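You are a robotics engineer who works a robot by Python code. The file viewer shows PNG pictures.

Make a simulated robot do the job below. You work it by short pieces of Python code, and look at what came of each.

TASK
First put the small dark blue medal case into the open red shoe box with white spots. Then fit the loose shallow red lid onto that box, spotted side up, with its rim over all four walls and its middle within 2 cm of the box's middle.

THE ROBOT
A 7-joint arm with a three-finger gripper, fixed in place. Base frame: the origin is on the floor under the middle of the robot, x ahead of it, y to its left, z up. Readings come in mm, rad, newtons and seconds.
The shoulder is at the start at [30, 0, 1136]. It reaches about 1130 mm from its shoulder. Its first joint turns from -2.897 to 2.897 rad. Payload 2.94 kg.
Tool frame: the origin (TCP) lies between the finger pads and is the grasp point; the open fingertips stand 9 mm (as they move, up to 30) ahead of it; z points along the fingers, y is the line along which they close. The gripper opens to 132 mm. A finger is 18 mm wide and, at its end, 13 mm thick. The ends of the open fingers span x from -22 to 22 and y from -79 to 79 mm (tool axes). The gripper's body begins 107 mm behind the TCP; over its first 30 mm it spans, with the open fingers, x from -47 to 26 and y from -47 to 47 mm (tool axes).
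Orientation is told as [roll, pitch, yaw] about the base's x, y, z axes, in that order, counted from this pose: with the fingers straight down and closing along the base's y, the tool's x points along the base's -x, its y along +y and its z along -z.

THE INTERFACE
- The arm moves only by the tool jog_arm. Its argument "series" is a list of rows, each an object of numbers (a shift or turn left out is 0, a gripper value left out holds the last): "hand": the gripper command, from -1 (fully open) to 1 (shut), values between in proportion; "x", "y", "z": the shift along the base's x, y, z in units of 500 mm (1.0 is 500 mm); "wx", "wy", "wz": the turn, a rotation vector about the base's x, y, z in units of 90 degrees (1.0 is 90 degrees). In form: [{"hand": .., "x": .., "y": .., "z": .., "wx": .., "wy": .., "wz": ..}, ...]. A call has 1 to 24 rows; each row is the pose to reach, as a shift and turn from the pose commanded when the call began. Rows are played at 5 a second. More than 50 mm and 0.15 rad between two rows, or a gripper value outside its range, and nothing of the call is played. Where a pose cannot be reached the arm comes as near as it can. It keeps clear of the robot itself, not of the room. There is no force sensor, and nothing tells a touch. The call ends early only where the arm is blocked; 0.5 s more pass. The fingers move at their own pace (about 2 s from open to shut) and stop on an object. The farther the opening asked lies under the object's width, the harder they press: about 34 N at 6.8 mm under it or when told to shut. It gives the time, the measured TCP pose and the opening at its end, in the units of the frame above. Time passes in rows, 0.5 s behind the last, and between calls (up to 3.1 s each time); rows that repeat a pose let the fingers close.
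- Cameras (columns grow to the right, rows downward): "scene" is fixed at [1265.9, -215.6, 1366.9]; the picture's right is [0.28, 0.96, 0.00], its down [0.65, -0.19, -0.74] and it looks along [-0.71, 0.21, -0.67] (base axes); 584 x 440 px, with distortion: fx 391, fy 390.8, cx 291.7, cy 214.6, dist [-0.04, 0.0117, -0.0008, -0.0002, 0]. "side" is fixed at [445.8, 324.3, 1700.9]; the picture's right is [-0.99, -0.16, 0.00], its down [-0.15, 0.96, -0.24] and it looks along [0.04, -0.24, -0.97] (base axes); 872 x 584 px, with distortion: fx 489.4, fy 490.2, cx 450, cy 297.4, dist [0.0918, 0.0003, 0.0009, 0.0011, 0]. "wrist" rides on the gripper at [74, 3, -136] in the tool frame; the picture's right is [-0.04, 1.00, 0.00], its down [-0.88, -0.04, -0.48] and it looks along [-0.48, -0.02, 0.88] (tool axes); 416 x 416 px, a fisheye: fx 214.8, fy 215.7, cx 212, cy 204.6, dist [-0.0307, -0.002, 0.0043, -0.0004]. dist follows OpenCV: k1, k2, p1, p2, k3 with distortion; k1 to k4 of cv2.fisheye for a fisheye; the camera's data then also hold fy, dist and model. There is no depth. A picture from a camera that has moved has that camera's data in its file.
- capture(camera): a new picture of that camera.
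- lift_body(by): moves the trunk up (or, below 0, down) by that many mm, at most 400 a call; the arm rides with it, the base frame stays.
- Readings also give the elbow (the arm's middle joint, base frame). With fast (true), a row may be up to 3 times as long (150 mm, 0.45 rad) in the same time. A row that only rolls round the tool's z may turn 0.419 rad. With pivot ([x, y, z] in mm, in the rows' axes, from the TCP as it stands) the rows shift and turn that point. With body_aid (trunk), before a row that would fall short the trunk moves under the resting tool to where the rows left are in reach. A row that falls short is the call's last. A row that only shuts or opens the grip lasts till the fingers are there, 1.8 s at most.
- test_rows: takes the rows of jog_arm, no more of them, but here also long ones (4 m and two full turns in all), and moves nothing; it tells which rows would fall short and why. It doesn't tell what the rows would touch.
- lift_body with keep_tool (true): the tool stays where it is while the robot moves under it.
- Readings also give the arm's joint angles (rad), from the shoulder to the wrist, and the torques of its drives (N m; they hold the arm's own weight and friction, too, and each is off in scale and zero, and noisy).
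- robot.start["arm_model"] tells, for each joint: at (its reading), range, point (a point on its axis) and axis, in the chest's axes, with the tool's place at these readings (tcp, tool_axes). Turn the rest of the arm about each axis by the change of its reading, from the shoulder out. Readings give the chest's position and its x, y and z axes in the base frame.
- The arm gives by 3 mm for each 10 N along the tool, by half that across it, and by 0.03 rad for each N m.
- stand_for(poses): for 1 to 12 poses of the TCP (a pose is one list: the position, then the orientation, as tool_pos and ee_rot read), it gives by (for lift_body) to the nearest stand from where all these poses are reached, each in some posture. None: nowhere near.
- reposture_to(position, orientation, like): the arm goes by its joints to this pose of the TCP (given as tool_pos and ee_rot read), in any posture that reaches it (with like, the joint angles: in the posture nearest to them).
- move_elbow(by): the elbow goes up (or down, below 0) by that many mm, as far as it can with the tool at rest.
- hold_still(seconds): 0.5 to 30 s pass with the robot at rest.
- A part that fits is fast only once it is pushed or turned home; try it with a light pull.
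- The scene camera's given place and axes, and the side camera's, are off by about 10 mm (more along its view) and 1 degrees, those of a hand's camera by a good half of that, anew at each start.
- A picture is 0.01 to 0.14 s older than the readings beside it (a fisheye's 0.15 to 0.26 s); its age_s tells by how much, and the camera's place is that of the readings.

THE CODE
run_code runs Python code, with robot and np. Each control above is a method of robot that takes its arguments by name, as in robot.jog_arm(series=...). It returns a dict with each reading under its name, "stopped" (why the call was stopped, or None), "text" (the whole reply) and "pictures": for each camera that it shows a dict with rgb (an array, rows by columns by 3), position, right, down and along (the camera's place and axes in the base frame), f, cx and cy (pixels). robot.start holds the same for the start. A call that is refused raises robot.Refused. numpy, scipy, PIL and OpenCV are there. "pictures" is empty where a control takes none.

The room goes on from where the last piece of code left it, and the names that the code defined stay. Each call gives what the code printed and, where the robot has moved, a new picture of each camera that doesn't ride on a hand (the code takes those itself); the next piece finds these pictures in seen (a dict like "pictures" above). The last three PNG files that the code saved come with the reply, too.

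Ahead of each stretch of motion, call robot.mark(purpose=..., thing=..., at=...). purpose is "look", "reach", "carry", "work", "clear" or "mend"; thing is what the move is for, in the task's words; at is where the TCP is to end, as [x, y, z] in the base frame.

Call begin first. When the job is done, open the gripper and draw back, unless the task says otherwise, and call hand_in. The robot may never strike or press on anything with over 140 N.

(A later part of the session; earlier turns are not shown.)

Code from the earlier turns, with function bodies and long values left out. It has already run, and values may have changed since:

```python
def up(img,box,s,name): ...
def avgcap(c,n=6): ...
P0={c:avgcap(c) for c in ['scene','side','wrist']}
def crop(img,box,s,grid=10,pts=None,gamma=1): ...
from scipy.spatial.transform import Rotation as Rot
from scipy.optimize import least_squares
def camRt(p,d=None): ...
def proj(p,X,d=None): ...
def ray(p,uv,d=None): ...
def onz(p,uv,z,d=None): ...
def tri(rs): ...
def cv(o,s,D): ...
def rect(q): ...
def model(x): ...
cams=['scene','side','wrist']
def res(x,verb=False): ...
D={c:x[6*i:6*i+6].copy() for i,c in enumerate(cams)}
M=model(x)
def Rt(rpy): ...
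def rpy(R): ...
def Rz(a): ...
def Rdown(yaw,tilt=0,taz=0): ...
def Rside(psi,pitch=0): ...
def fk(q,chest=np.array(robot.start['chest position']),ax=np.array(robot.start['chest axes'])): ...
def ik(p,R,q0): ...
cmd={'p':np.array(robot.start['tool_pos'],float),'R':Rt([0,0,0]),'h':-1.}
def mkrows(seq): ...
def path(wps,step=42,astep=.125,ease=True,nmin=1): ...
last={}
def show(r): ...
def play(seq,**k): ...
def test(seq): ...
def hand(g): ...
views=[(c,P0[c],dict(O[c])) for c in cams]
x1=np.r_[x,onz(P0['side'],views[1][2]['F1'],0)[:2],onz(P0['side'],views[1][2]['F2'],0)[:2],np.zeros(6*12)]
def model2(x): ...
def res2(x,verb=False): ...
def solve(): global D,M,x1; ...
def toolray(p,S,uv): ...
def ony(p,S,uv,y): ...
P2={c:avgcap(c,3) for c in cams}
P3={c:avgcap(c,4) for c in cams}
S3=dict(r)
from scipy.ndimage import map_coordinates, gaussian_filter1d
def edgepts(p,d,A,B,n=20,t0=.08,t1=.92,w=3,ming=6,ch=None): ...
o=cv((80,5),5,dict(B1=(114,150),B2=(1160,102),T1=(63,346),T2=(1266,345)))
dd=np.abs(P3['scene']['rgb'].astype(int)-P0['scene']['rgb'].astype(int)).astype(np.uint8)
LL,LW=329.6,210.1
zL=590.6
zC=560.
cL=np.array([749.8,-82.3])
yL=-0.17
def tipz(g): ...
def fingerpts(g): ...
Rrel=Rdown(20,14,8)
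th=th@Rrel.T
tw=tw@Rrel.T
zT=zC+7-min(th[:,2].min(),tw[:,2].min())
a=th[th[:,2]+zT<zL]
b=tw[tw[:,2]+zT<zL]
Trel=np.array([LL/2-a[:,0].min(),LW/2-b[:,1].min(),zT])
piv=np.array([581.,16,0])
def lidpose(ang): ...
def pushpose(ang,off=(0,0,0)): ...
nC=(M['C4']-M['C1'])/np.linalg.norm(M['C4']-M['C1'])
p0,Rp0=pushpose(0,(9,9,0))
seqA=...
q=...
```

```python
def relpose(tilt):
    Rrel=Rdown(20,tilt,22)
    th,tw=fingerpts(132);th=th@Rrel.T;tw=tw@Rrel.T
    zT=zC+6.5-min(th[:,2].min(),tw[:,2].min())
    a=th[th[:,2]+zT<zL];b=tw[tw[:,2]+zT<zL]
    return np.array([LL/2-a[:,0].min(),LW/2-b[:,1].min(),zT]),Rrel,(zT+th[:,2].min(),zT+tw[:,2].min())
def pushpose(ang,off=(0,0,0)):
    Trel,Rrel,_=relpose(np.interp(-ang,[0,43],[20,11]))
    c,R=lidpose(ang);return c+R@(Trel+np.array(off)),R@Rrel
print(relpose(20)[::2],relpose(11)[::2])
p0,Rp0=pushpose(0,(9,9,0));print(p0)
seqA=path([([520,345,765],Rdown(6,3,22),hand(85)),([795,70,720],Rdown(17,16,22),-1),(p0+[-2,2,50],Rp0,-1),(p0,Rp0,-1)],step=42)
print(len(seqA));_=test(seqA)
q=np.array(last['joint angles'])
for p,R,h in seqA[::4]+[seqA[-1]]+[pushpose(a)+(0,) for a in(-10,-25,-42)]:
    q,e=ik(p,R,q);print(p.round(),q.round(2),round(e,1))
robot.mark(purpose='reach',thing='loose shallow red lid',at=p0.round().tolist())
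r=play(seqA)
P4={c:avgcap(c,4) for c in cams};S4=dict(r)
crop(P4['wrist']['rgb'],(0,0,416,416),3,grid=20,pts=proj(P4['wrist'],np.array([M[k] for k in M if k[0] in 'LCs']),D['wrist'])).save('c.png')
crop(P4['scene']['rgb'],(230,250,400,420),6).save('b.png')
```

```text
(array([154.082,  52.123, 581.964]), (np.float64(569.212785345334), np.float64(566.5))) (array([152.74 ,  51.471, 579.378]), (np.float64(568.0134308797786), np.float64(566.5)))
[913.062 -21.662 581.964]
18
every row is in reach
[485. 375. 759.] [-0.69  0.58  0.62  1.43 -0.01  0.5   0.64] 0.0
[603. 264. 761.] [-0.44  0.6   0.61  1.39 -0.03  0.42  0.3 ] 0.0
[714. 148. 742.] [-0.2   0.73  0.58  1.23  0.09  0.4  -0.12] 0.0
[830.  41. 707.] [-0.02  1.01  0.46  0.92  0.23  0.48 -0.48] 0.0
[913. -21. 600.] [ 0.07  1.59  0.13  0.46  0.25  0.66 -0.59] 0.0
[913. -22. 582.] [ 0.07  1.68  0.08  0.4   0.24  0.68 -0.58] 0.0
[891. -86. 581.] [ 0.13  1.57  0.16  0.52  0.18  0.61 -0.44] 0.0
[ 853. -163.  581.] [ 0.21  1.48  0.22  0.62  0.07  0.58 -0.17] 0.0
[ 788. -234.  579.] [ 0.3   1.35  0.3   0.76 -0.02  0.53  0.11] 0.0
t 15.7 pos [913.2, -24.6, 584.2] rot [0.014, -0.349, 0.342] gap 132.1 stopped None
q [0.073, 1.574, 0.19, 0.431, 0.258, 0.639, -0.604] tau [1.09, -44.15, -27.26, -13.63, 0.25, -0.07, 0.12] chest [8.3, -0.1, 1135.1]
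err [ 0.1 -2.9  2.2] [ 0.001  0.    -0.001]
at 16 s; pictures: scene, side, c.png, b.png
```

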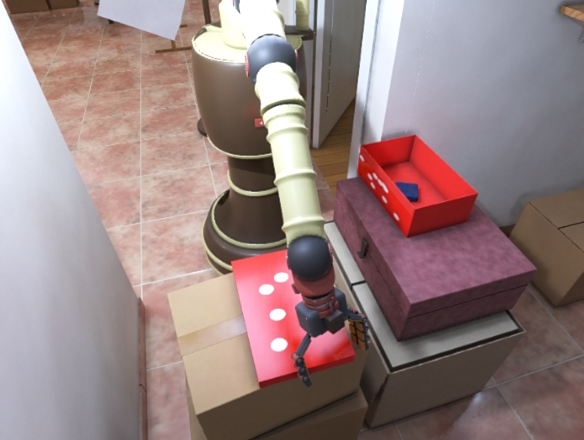

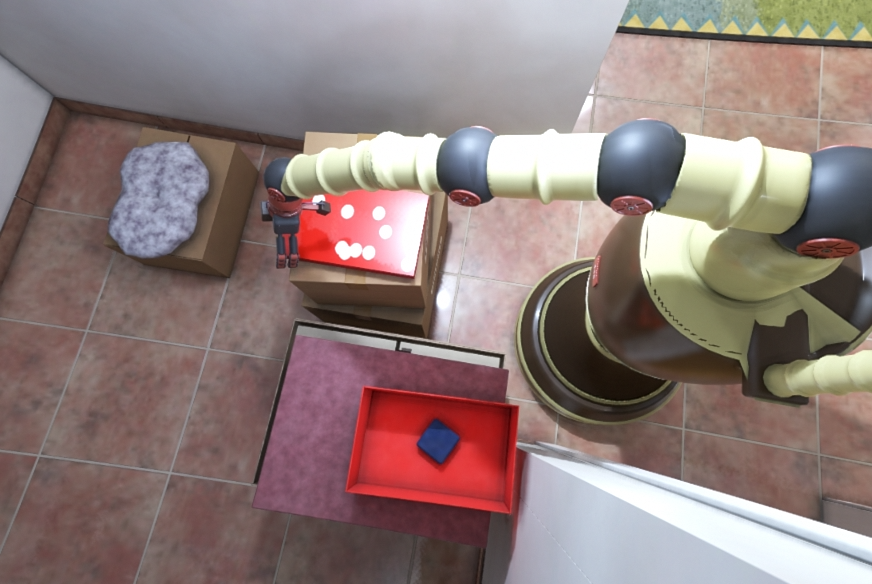

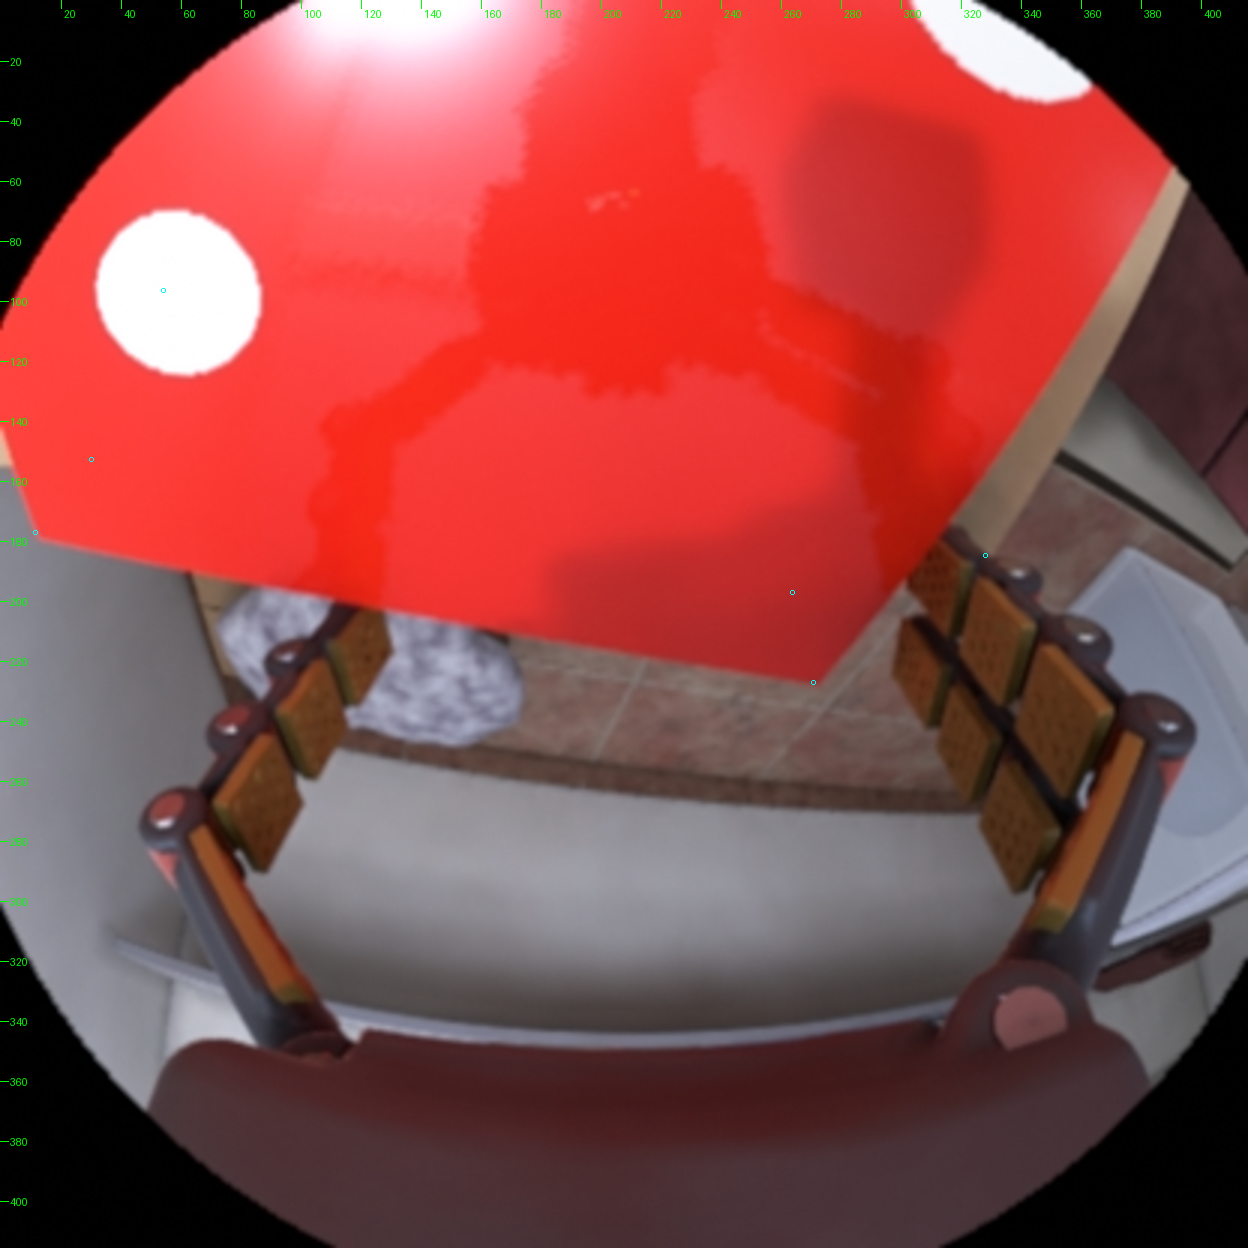

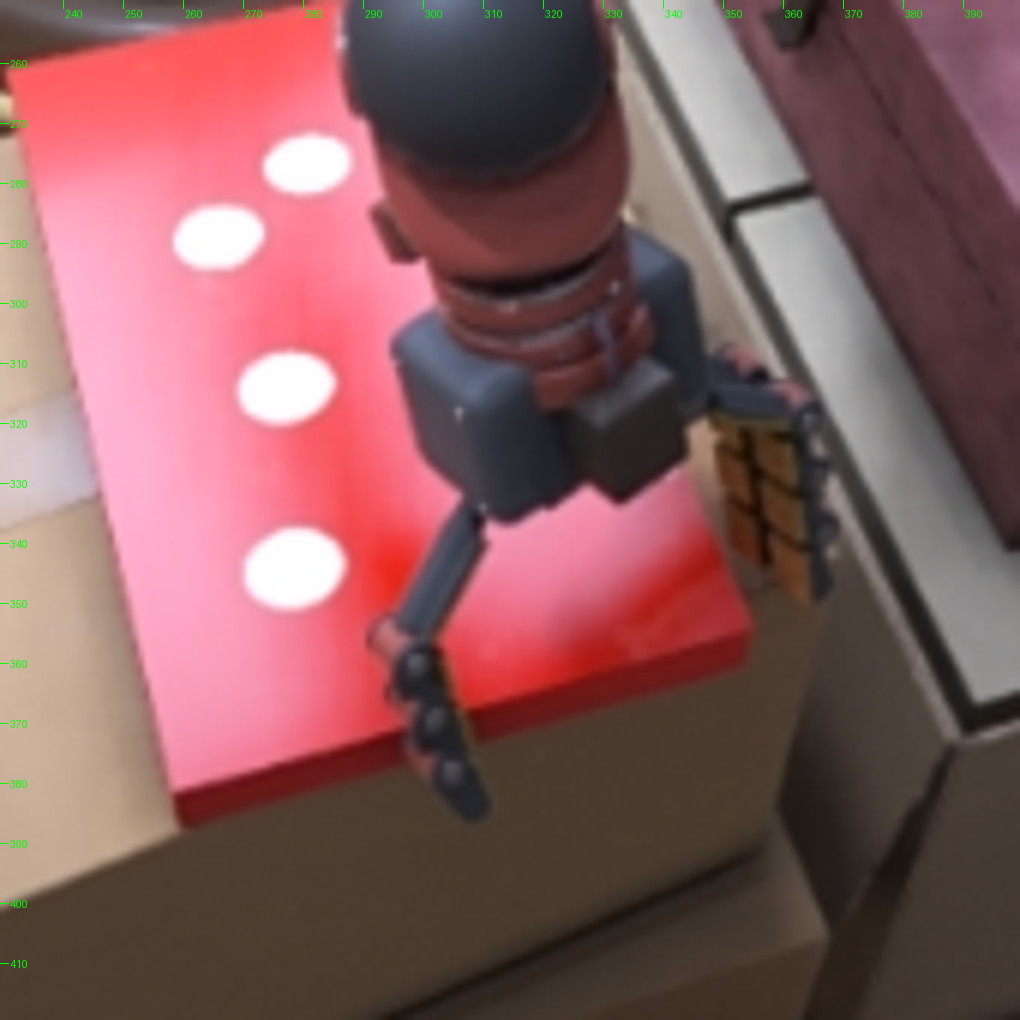

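```python
o=cv((0,0),3,dict(L4=(38,538),L3=(822,684),s1=(179,292)))
views.append(('wrist',P4['wrist'],o));solve()
robot.mark(purpose='work',thing='loose shallow red lid',at=pushpose(-43)[0].round().tolist())
seq=[pushpose(0,(3,5,-1))+(-1,),pushpose(-1,(0,1,-1))+(-1,)]+[pushpose(a,(0,1,-1))+(-1,) for a in[-3,-6,-9.5,-13,-16.5,-20,-23.5,-27,-30,-32]]
r=play(seq)
P5={c:avgcap(c,3) for c in cams};S5=dict(r)
def lidcorners(c,R,top=True): return np.array([c+R@[a*LL/2,b*LW/2,0] for a,b in[(-1,-1),(-1,1),(1,1),(1,-1)]])
c,R=lidpose(-32);X=lidcorners(c+[0,0,zL],R)
crop(P5['scene']['rgb'],(150,210,390,420),5,pts=proj(P5['scene'],X,D['scene'])).save('a.png')
crop(P5['side']['rgb'],(270,100,490,320),5,pts=proj(P5['side'],X,D['side'])).save('b.png')
crop(P5['wrist']['rgb'],(0,0,416,416),2,grid=20).save('c.png')
```

```text
0 scene L3b [0.14 0.8 ]
0 scene B4b [-1.    0.47]
0 scene T4 [ 0.16 -0.73]
1 side L2b [0.86 0.72]
1 side L3b [0.82 1.27]
2 wrist L4 [ 0.5  -0.57]
2 wrist B4b [-1.04 -0.2 ]
3 wrist C4 [0.25 0.73]
3 wrist L3 [-0.26 -0.76]
3 wrist s1 [0.82 0.39]
5 wrist L4 [ 0.62 -0.52]
[[ 1.686 -4.109 -0.085  0.011  0.007 -0.003]
 [-2.611 -0.618 -6.867  0.009 -0.     0.001]
 [ 0.225 -2.766  4.445  0.002  0.007 -0.001]]
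[[ 749.41   -82.414   -0.001  329.915  210.477  591.769]
 [ 469.066  388.281    0.039  318.337  199.255  692.042]
 [ 749.06  -142.734    0.122  317.801  397.596  560.734]
 [ 580.504  386.224   -0.001  495.219  365.595  582.016]]
[[2.391 2.277 0.002 0.797 0.644 2.407]
 [2.585 2.502 0.003 0.883 0.742 2.565]
 [2.434 2.318 0.002 0.875 0.998 2.438]
 [2.536 2.438 0.002 1.203 1.069 2.674]]
t 19.2 pos [828.8, -192.4, 581.2] rot [0.011, -0.231, -0.211] gap 132.1 stopped None
q [0.246, 1.367, 0.326, 0.67, 0.04, 0.541, -0.068] tau [1.25, -41.58, -25.61, -12.16, -0.11, -0.22, 0.13] chest [8.4, -0.9, 1136.3]
err [-0.9  1.4  2.1] [0.003 0.    0.003]
at 19 s; pictures: scene, side, a.png, b.png, c.png
```

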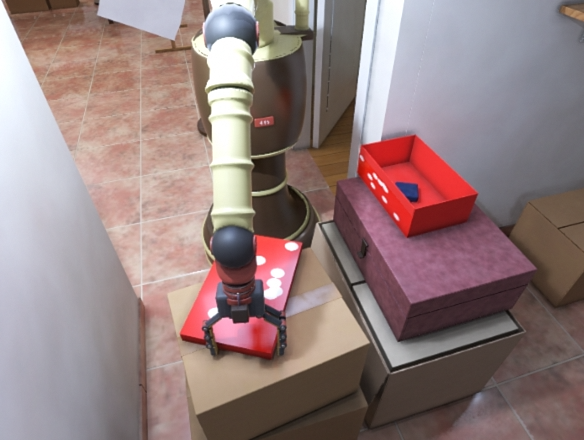

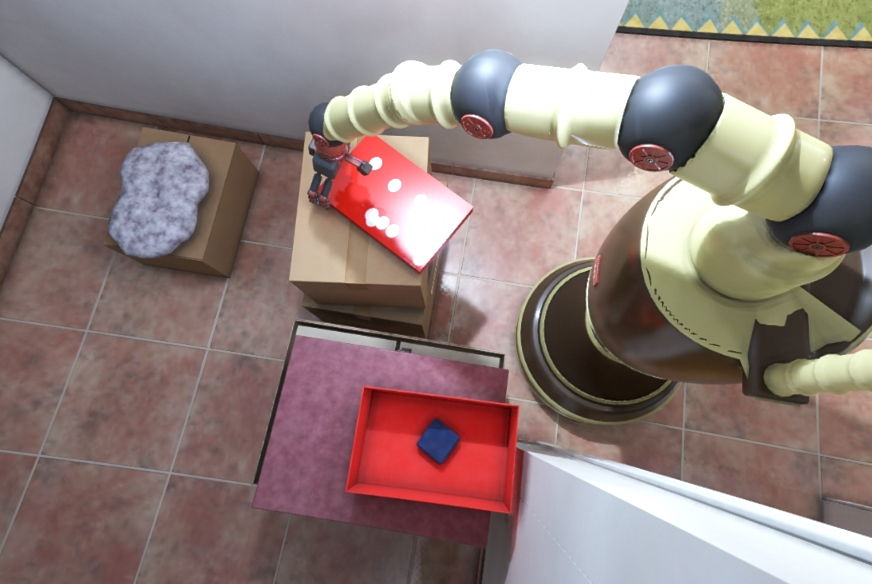

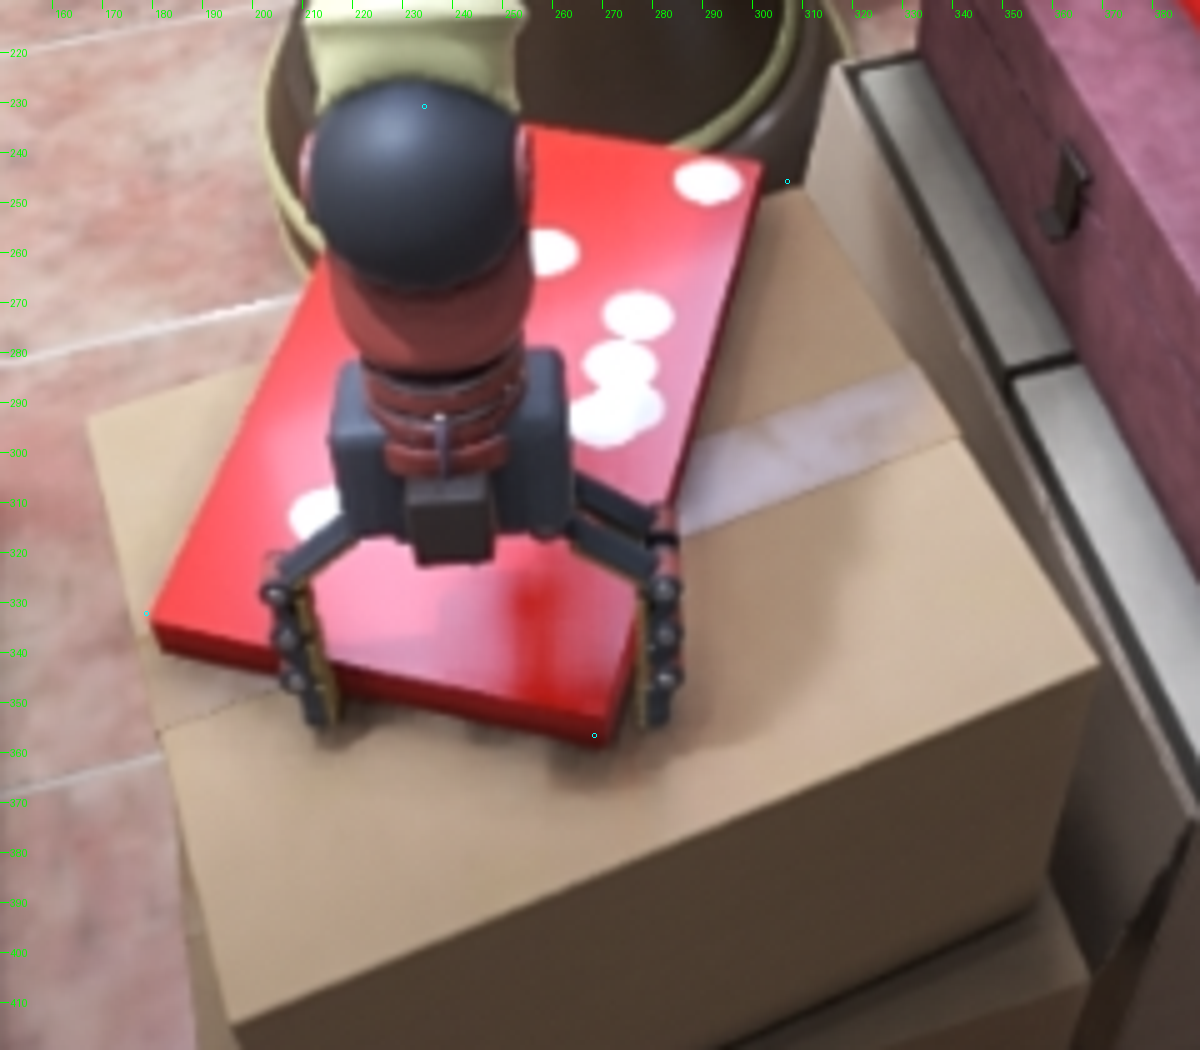

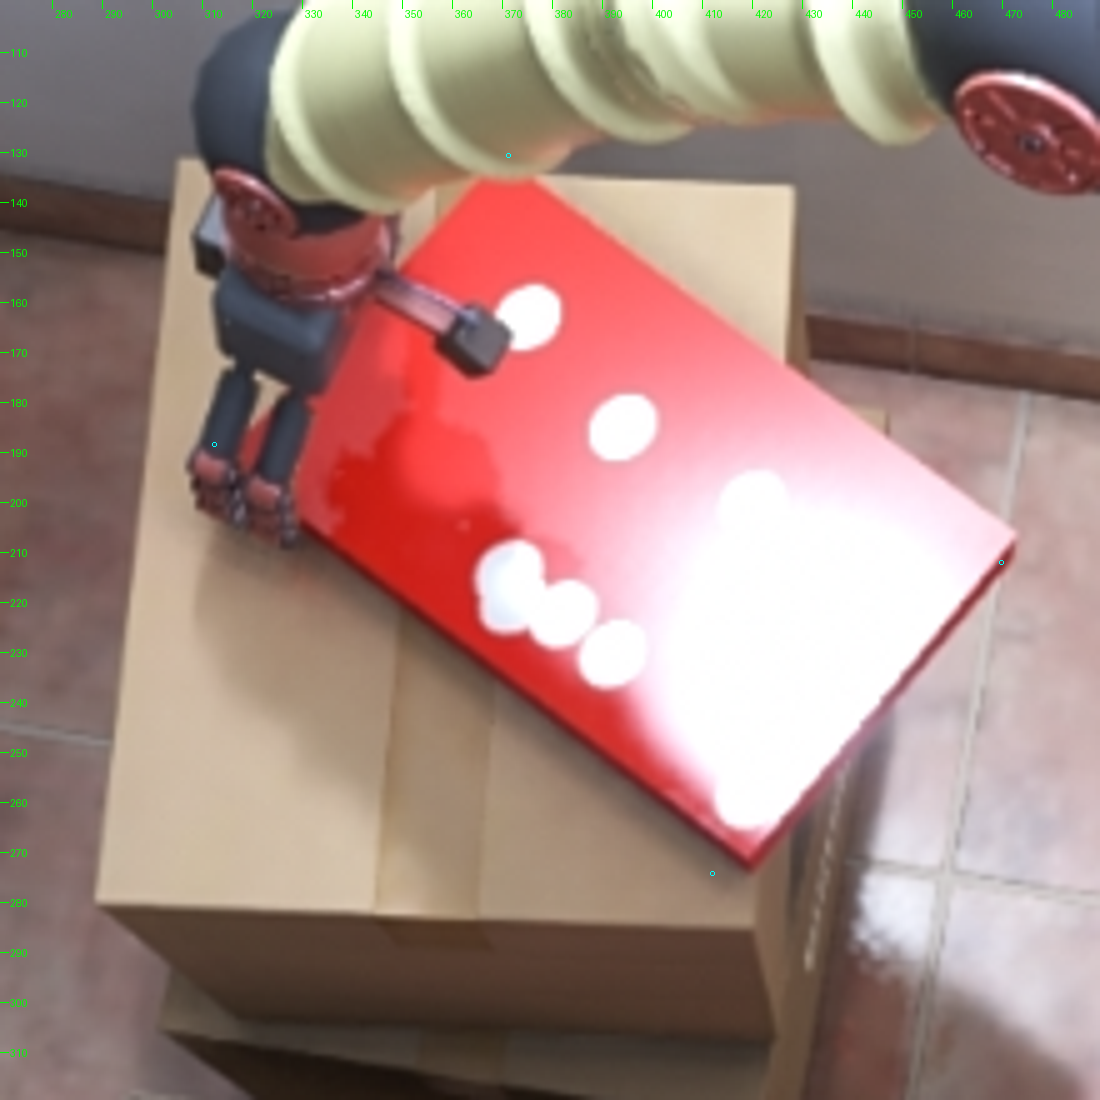

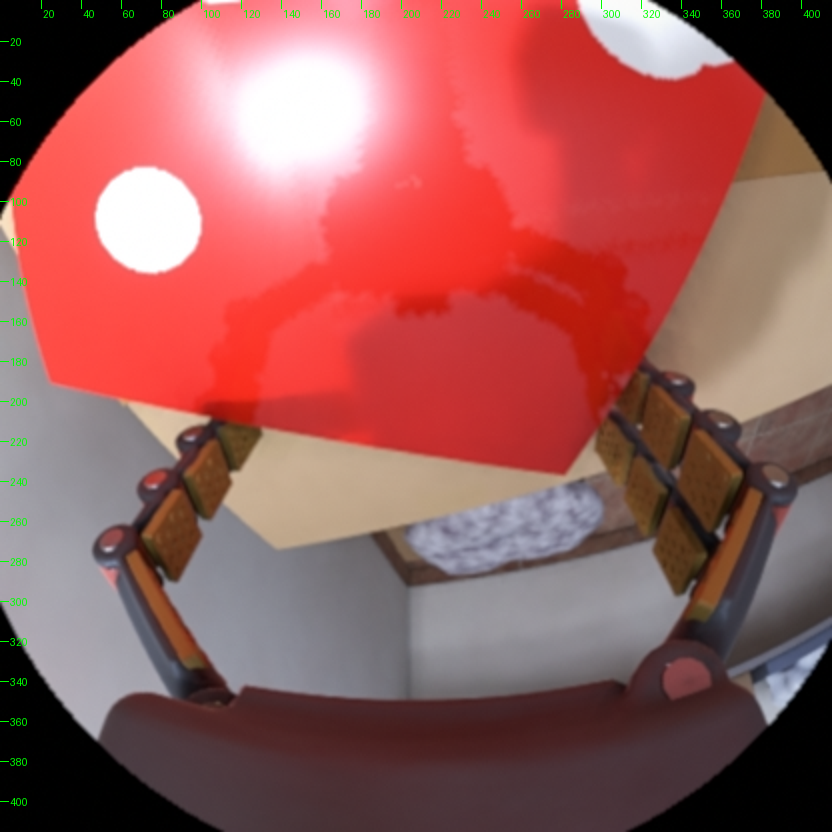

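```python
LL,LW,zL=x1[21],x1[22],x1[23];zC=x1[35];LH=30.
c0=np.r_[x1[18:20],zL];Rl0=Rz(np.degrees(x1[20]))
LP={k:Rl0.T@(M[k]-c0) for k in M if k[0] in 'Ls'}
for i in range(1,5): LP['L%db'%i][2]=-LH
def lidRt(v): return v[:3],Rot.from_euler('xyz',v[3:6],degrees=True).as_matrix()
def fitlid(obs,v0,verb=True):
    def f(v):
        c,R=lidRt(v);return np.concatenate([proj(p,c+R@LP[n],D[cam])[0]-uv for cam,p,o in obs for n,uv in o.items()])
    s=least_squares(f,v0,loss='soft_l1',f_scale=.6)
    if verb: print('lid',s.x.round(2),'rms',np.sqrt(np.mean(s.fun**2)).round(2),'max',np.abs(s.fun).max().round(2))
    return s.x
obs=[('scene',P5['scene'],cv((150,210),5,dict(L2=(764,160),L3=(603,718),L4=(150,619),L4b=(163,651),L3b=(605,750),s6=(708,181),s5=(638,315)))),
('side',P5['side'],cv((270,100),5,dict(L1=(1019,535),L2=(752,863),s2=(623,427),s5=(613,653),s1=(529,317)))),
('wrist',P5['wrist'],cv((0,0),2,dict(L4=(50,382),L3=(568,476),s1=(148,220))))]
v5=fitlid(obs,np.r_[670,-160,zL,0,0,-30])
c,R=lidRt(v5)
nC=(M['C4']-M['C1'])/np.linalg.norm(M['C4']-M['C1'])
for k in['L1','L2','L3','L4']: print(k,(c+R@LP[k]).round(1),'in',round((c+R@LP[k]-M['C1'])@nC))
print('COM in',(c-M['C1'])@nC,'grasp',(c+R@[0,-LW/2,0]-M['C1'])@nC)
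```

```text
lid [ 666.69 -160.99  592.38    0.03   -0.18  -28.84] rms 0.45 max 1.08
L1 [ 471.4 -173.6  591.8] in -120
L2 [573.   10.8 591.9] in 3
L3 [ 862.  -148.4  593. ] in 270
L4 [ 760.4 -332.7  592.9] in 147
COM in 74.92710859729446 grasp 13.361690177301872
at 19 s; pictures: none, as the robot has not moved
```

```python
c5=np.r_[v5[:2],0];R5=Rz(v5[5]);Trel=R5.T@(cmd['p']-c5);Rrel=R5.T@cmd['R']
tgt=np.array([636.5,-175,0]);seq=[]
for u in[.15,.4,.65,.88,1]:
    R=Rz(v5[5]+u*(-42.5-v5[5]));c=c5+u*(tgt-c5);seq.append((c+R@Trel,R@Rrel,-1))
print(seq[-1][0])
robot.mark(purpose='work',thing='loose shallow red lid',at=seq[-1][0].round().tolist())
r=play(seq)
P6={c:avgcap(c,3) for c in cams};S6=dict(r)
X=np.array([tgt+[0,0,zL]+Rz(-42.5)@LP[k] for k in LP])
crop(P6['scene']['rgb'],(150,210,390,420),5,pts=proj(P6['scene'],X,D['scene'])).save('a.png')
crop(P6['side']['rgb'],(290,100,510,320),5,pts=proj(P6['side'],X,D['side'])).save('b.png')
crop(P6['wrist']['rgb'],(0,0,416,416),2,grid=20).save('c.png')
```

```text
[ 787.134 -245.374  579.072]
t 20.6 pos [786.6, -244.8, 581.6] rot [0.015, -0.229, -0.454] gap 132.1 stopped None
q [0.309, 1.271, 0.401, 0.773, -0.04, 0.461, 0.176] tau [-0.11, -40.64, -25.32, -12.34, -0.28, -0.19, 0.13] chest [8.0, -1.4, 1136.3]
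err [-0.5  0.6  2.5] [ 0.007 -0.    -0.001]
at 21 s; pictures: scene, side, a.png, b.png, c.png
```

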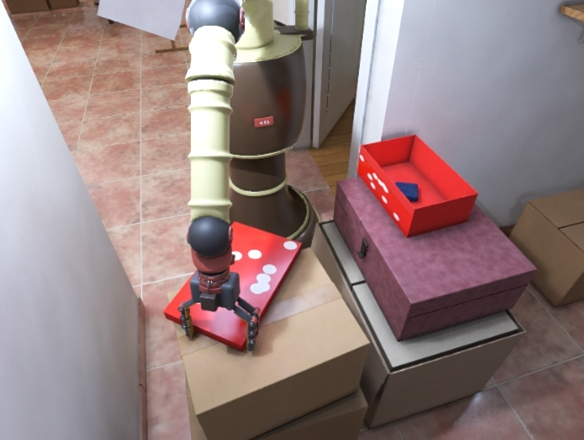

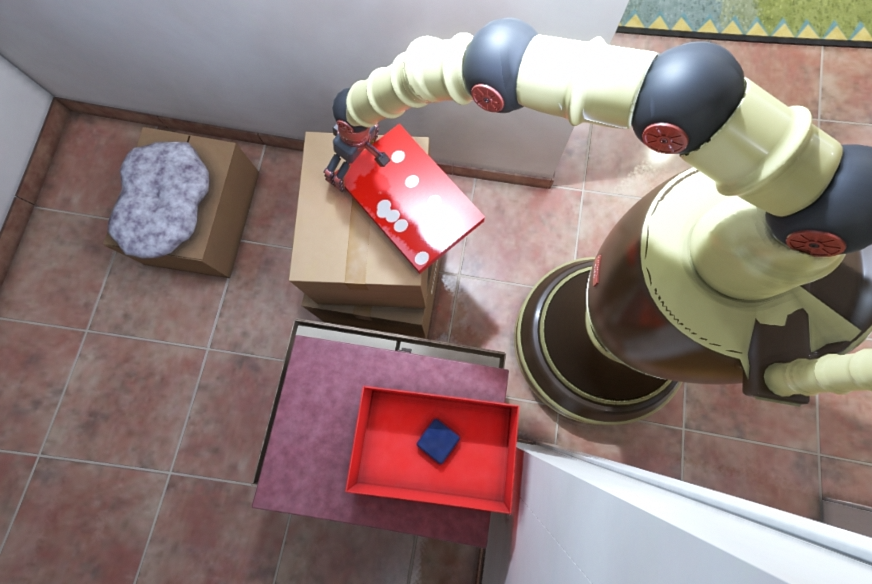

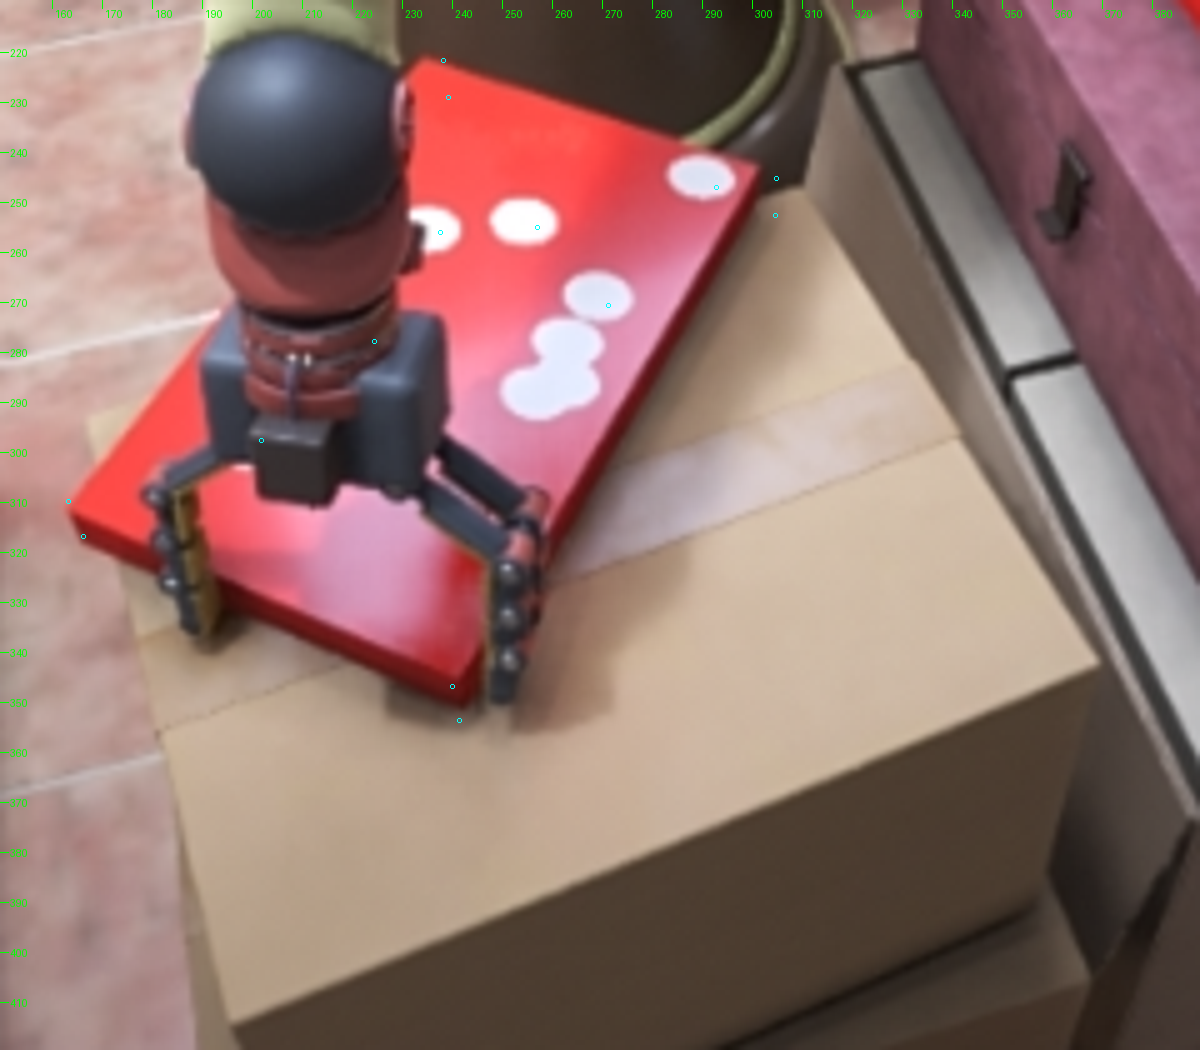

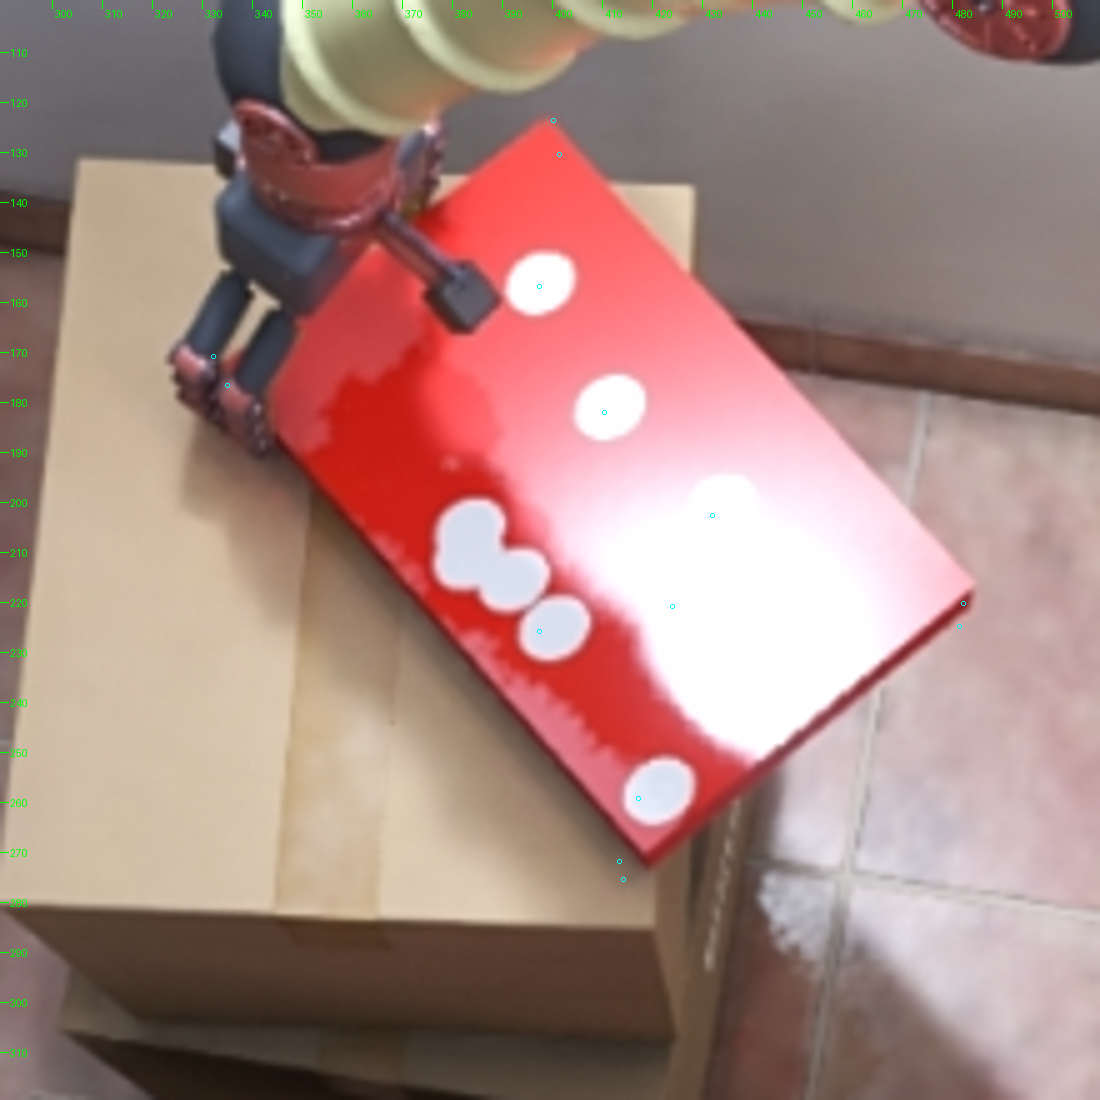

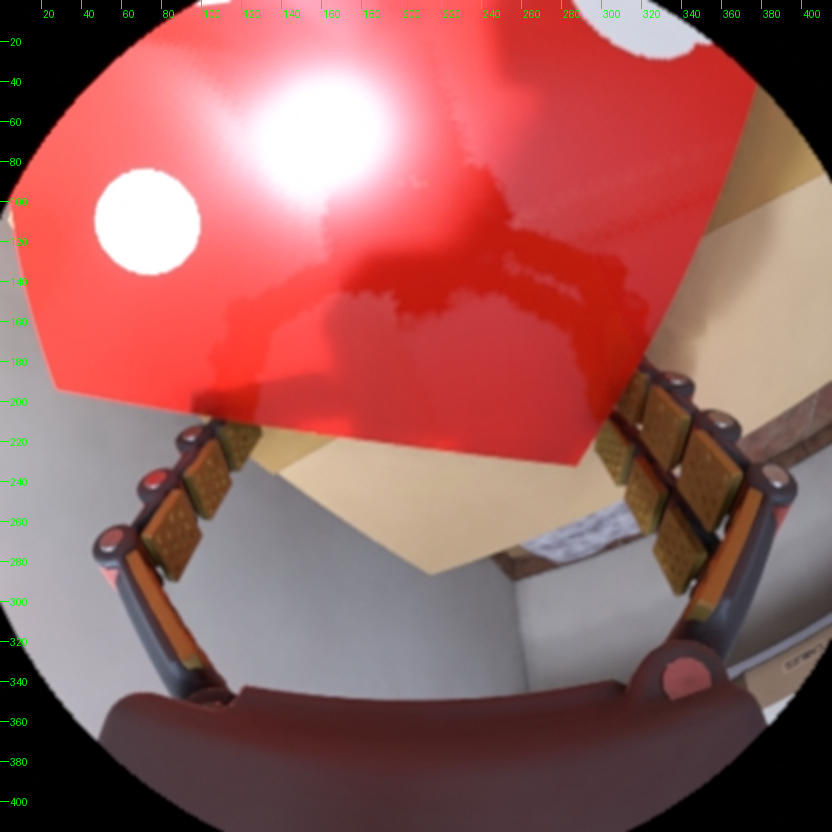

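```python
obs=[('scene',P6['scene'],cv((150,210),5,dict(L1=(423,56),L2=(760,163),L3=(464,680),L4=(67,511),L4b=(82,543),L3b=(468,711),s6=(701,177),s5=(598,295),s4=(524,221)))),
('side',P6['side'],cv((290,100),5,dict(L1=(977,584),L2=(648,859),L4=(549,115),s2=(610,407),s5=(554,628),s1=(541,283),s6=(659,790)))),
('wrist',P6['wrist'],cv((0,0),2,dict(L4=(56,389),L3=(577,467),s1=(147,221))))]
v6=fitlid(obs,np.r_[636,-175,zL,0,0,-40])
c,R=lidRt(v6)
for k in['L1','L2','L3','L4']: print(k,(c+R@LP[k]).round(1),'in',round((c+R@LP[k]-M['C1'])@nC))
g=c+R@[0,-LW/2,0];print('COM in',(c-M['C1'])@nC,'grasp',g,(g-M['C1'])@nC)
for b in(15,20,25): print(b,'thumb corner in',(g+R@[9,b,0]-M['C1'])@nC)
print('wrist',g-278*R[:,1])
# wall: baseboard top edge and wall end, from two cameras
for uv in [(400,90),(300,113)]: pass
print(tri([ray(P0['side'],np.array([551.5,178.5]),D['side']),ray(P0['scene'],np.array([139,297.5]),D['scene']),ray(P0['wrist'],np.array([112.5,39.5]),D['wrist'])]))
print(onz(P0['side'],(550,187),0,D['side']),onz(P0['side'],(435,172.5),0,D['side']))
```

```text
lid [ 632.88 -178.39  592.      0.11    0.11  -40.27] rms 0.38 max 1.06
L1 [ 439.  -152.1  592.1] in -150
L2 [575.    8.5 592.5] in 4
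L3 [ 826.8 -204.7  591.9] in 229
L4 [ 690.7 -365.3  591.5] in 74
COM in 39.25297522738775 grasp [ 564.859 -258.689  591.798] -38.00249131425376
15 thumb corner in -20.87962764757018
20 thumb corner in -17.209135847128923
25 thumb corner in -13.538644046687553
wrist [ 385.178 -470.817  591.258]
[ 217.445 -552.55    72.879]
[ 209.63  -559.435    0.   ] [ 646.757 -550.282    0.   ]
at 21 s; pictures: none, as the robot has not moved
```

```python
for k,uv in cv((95,140),5,dict(d0=(413,220),d1=(372,290),m0=(372,310),m1=(330,388),p0=(320,418),p1=(277,522))).items(): print(k,ony(P3['wrist'],S3,uv,-28.7).round(1))
for k,uv in cv((95,140),5,dict(d0=(780,130),d1=(820,190),m0=(825,207),m1=(872,275),p0=(880,298),p1=(937,392))).items(): print(k,ony(P3['wrist'],S3,uv,28.7).round(1))
cl,Rl=np.r_[v6[:2],zL],Rz(v6[5]);psi=90+v6[5]
gp=cl+Rl@[-12,-LW/2-11,0];gp[2]=577;print('grasp',gp,psi)
pre=gp+[-56,0,0]
up1=cmd['p']+[3,3,50]
seqB=path([(up1,cmd['R'],-1),([680,-235,690],Rside(psi+3,58),hand(110)),([540,-248,665],Rside(psi,22),hand(85)),(pre+[-3,0,30],Rside(psi,3),hand(72)),(pre,Rside(psi,0),hand(72))],step=40,astep=.12)
print(len(seqB));_=test(seqB)
q=np.array(last['joint angles'])
def allpts(g):
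    th,tw=fingerpts(g);return np.r_[th,tw,[[a,b,-107] for a in(-47,26) for b in(-47,47)],[[74+a,b,-136+c] for a in(-20,20) for b in(-20,20) for c in(-20,20)]]
def boxdist(X,c,R,half):
    d=np.abs((X-c)@R)-half;return (np.linalg.norm(np.maximum(d,0),axis=1)+np.minimum(d.max(1),0)).min()
for p,R,h in seqB+[(gp,Rside(psi),hand(72))]:
    q,e=ik(p,R,q);X=p+allpts((1-h)*66)@R.T
    print(p.round(),q.round(2),round(e,1),'wrist',fk(q)[2][5].round(),'lid',round(boxdist(X,cl-[0,0,15],Rl,np.array([LL/2,LW/2,15]))),'carton',round(boxdist(X,np.r_[x1[30:32],zC-150],Rz(7),np.array([159,199,150]))))
```

```text
d0 [  9.  -28.7  21.6]
d1 [ 12.8 -28.7 -10.2]
m0 [ 10.8 -28.7 -11.8]
m1 [ 13.5 -28.7 -35.1]
p0 [ 13.1 -28.7 -40.4]
p1 [ 13.8 -28.7 -58.6]
d0 [20.2 28.7 24.5]
d1 [22.6 28.7 -7.2]
m0 [ 21.7  28.7 -10.7]
m1 [ 24.4  28.7 -35.3]
p0 [ 23.7  28.7 -39. ]
p1 [ 25.4  28.7 -59.3]
grasp [ 548.593 -259.327  577.   ] 49.73433439947988
17
every row is in reach
[ 789. -244.  600.] [ 0.3   1.27  0.39  0.77 -0.05  0.49  0.19] 0.0 wrist [ 733. -219.  860.] lid 4 carton 25
[ 790. -242.  633.] [ 0.31  1.19  0.4   0.82 -0.01  0.51  0.15] 0.0 wrist [ 732. -223.  894.] lid 28 carton 59
[ 780. -240.  651.] [ 0.35  1.13  0.43  0.85  0.21  0.53 -0.02] 0.0 wrist [ 719. -248.  912.] lid 36 carton 67
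[ 761. -238.  667.] [ 0.39  1.05  0.49  0.89  0.42  0.56 -0.2 ] 0.0 wrist [ 695. -273.  924.] lid 42 carton 73
[ 736. -237.  679.] [ 0.44  0.98  0.56  0.93  0.6   0.6  -0.36] 0.0 wrist [ 664. -298.  929.] lid 46 carton 77
[ 709. -236.  687.] [ 0.49  0.92  0.62  0.96  0.75  0.66 -0.5 ] 0.0 wrist [ 630. -322.  928.] lid 48 carton 79
[ 683. -235.  690.] [ 0.55  0.89  0.67  0.98  0.87  0.74 -0.6 ] 0.0 wrist [ 598. -345.  919.] lid 46 carton 77
[ 660. -235.  689.] [ 0.6   0.86  0.74  0.99  1.01  0.8  -0.76] 0.0 wrist [ 559. -364.  902.] lid 41 carton 72
[ 633. -237.  687.] [ 0.67  0.85  0.8   1.    1.12  0.88 -0.91] 0.0 wrist [ 518. -383.  879.] lid 34 carton 66
[ 606. -240.  683.] [ 0.73  0.87  0.84  0.99  1.19  0.98 -1.04] 0.0 wrist [ 476. -400.  853.] lid 28 carton 59
[ 580. -243.  677.] [ 0.8   0.9   0.87  0.98  1.23  1.08 -1.13] 0.0 wrist [ 437. -416.  823.] lid 22 carton 58
[ 555. -246.  670.] [ 0.86  0.96  0.88  0.95  1.25  1.19 -1.2 ] 0.0 wrist [ 402. -429.  790.] lid 16 carton 63
[ 534. -249.  662.] [ 0.91  1.04  0.87  0.91  1.26  1.3  -1.25] 0.0 wrist [ 372. -441.  755.] lid 12 carton 70
[ 511. -254.  647.] [ 0.97  1.16  0.85  0.84  1.25  1.42 -1.28] 0.0 wrist [ 343. -452.  710.] lid 17 carton 79
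[ 494. -258.  624.] [ 1.01  1.32  0.79  0.74  1.24  1.54 -1.29] 0.0 wrist [ 322. -461.  658.] lid 23 carton 87
[ 490. -259.  594.] [ 1.02  1.52  0.69  0.62  1.26  1.64 -1.27] 0.0 wrist [ 317. -464.  601.] lid 22 carton 86
[ 493. -259.  577.] [ 1.01  1.61  0.64  0.55  1.28  1.67 -1.25] 0.0 wrist [ 319. -464.  577.] lid 28 carton 83
[ 549. -259.  577.] [ 0.93  1.7   0.54  0.49  1.36  1.66 -1.16] 0.0 wrist [ 375. -464.  577.] lid 21 carton 27
at 21 s; pictures: scene, side
```

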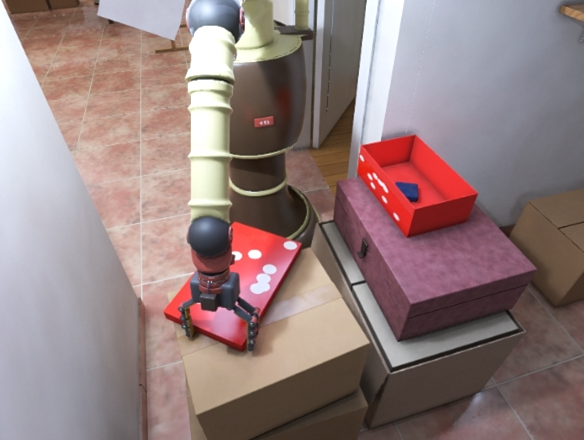

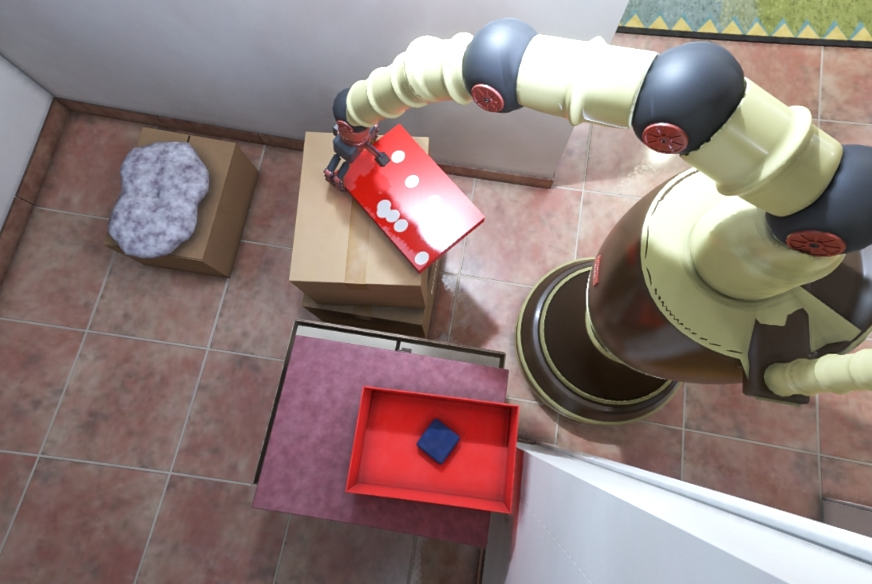

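```python
gp=cl+Rl@[-14,-LW/2-6.5,0];gp[2]=576.5;print('grasp',gp,psi)
pre=gp+[-60,3,0]
seqB=path([(up1,cmd['R'],-1),([680,-232,698],Rside(psi+3,58),hand(110)),([535,-242,678],Rside(psi,22),hand(85)),(pre+[-3,0,32],Rside(psi,3),hand(70)),(pre,Rside(psi,0),hand(70))],step=38,astep=.115)
print(len(seqB));_=test(seqB)
robot.mark(purpose='reach',thing='loose shallow red lid',at=gp.round().tolist())
r=play(seqB)
P7={c:avgcap(c,4) for c in cams};S7=dict(r)
c,R=lidRt(v6);X=np.array([c+R@LP[k] for k in LP])
crop(P7['scene']['rgb'],(100,170,340,380),5,pts=proj(P7['scene'],X,D['scene'])).save('a.png')
crop(P7['side']['rgb'],(320,70,560,290),5,pts=proj(P7['side'],X,D['side'])).save('b.png')
crop(P7['wrist']['rgb'],(0,0,416,416),3,grid=20,pts=proj(P7['wrist'],np.r_[X,[M['C%d'%i] for i in range(1,5)]],D['wrist'])).save('c.png')
```

```text
grasp [ 549.975 -254.6    576.5  ] 49.73433439947988
17
every row is in reach
t 25.0 pos [488.0, -253.2, 577.4] rot [1.569, 0.002, -0.701] gap 69.7 stopped None
q [1.016, 1.581, 0.658, 0.6, 1.271, 1.66, -1.286] tau [-0.89, -33.51, -15.78, -6.59, 0.73, 2.68, 0.05] chest [3.7, -3.4, 1134.6]
err [-2.  -1.6  0.9] [-0.     0.003  0.002]
at 25 s; pictures: scene, side, a.png, b.png, c.png
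```

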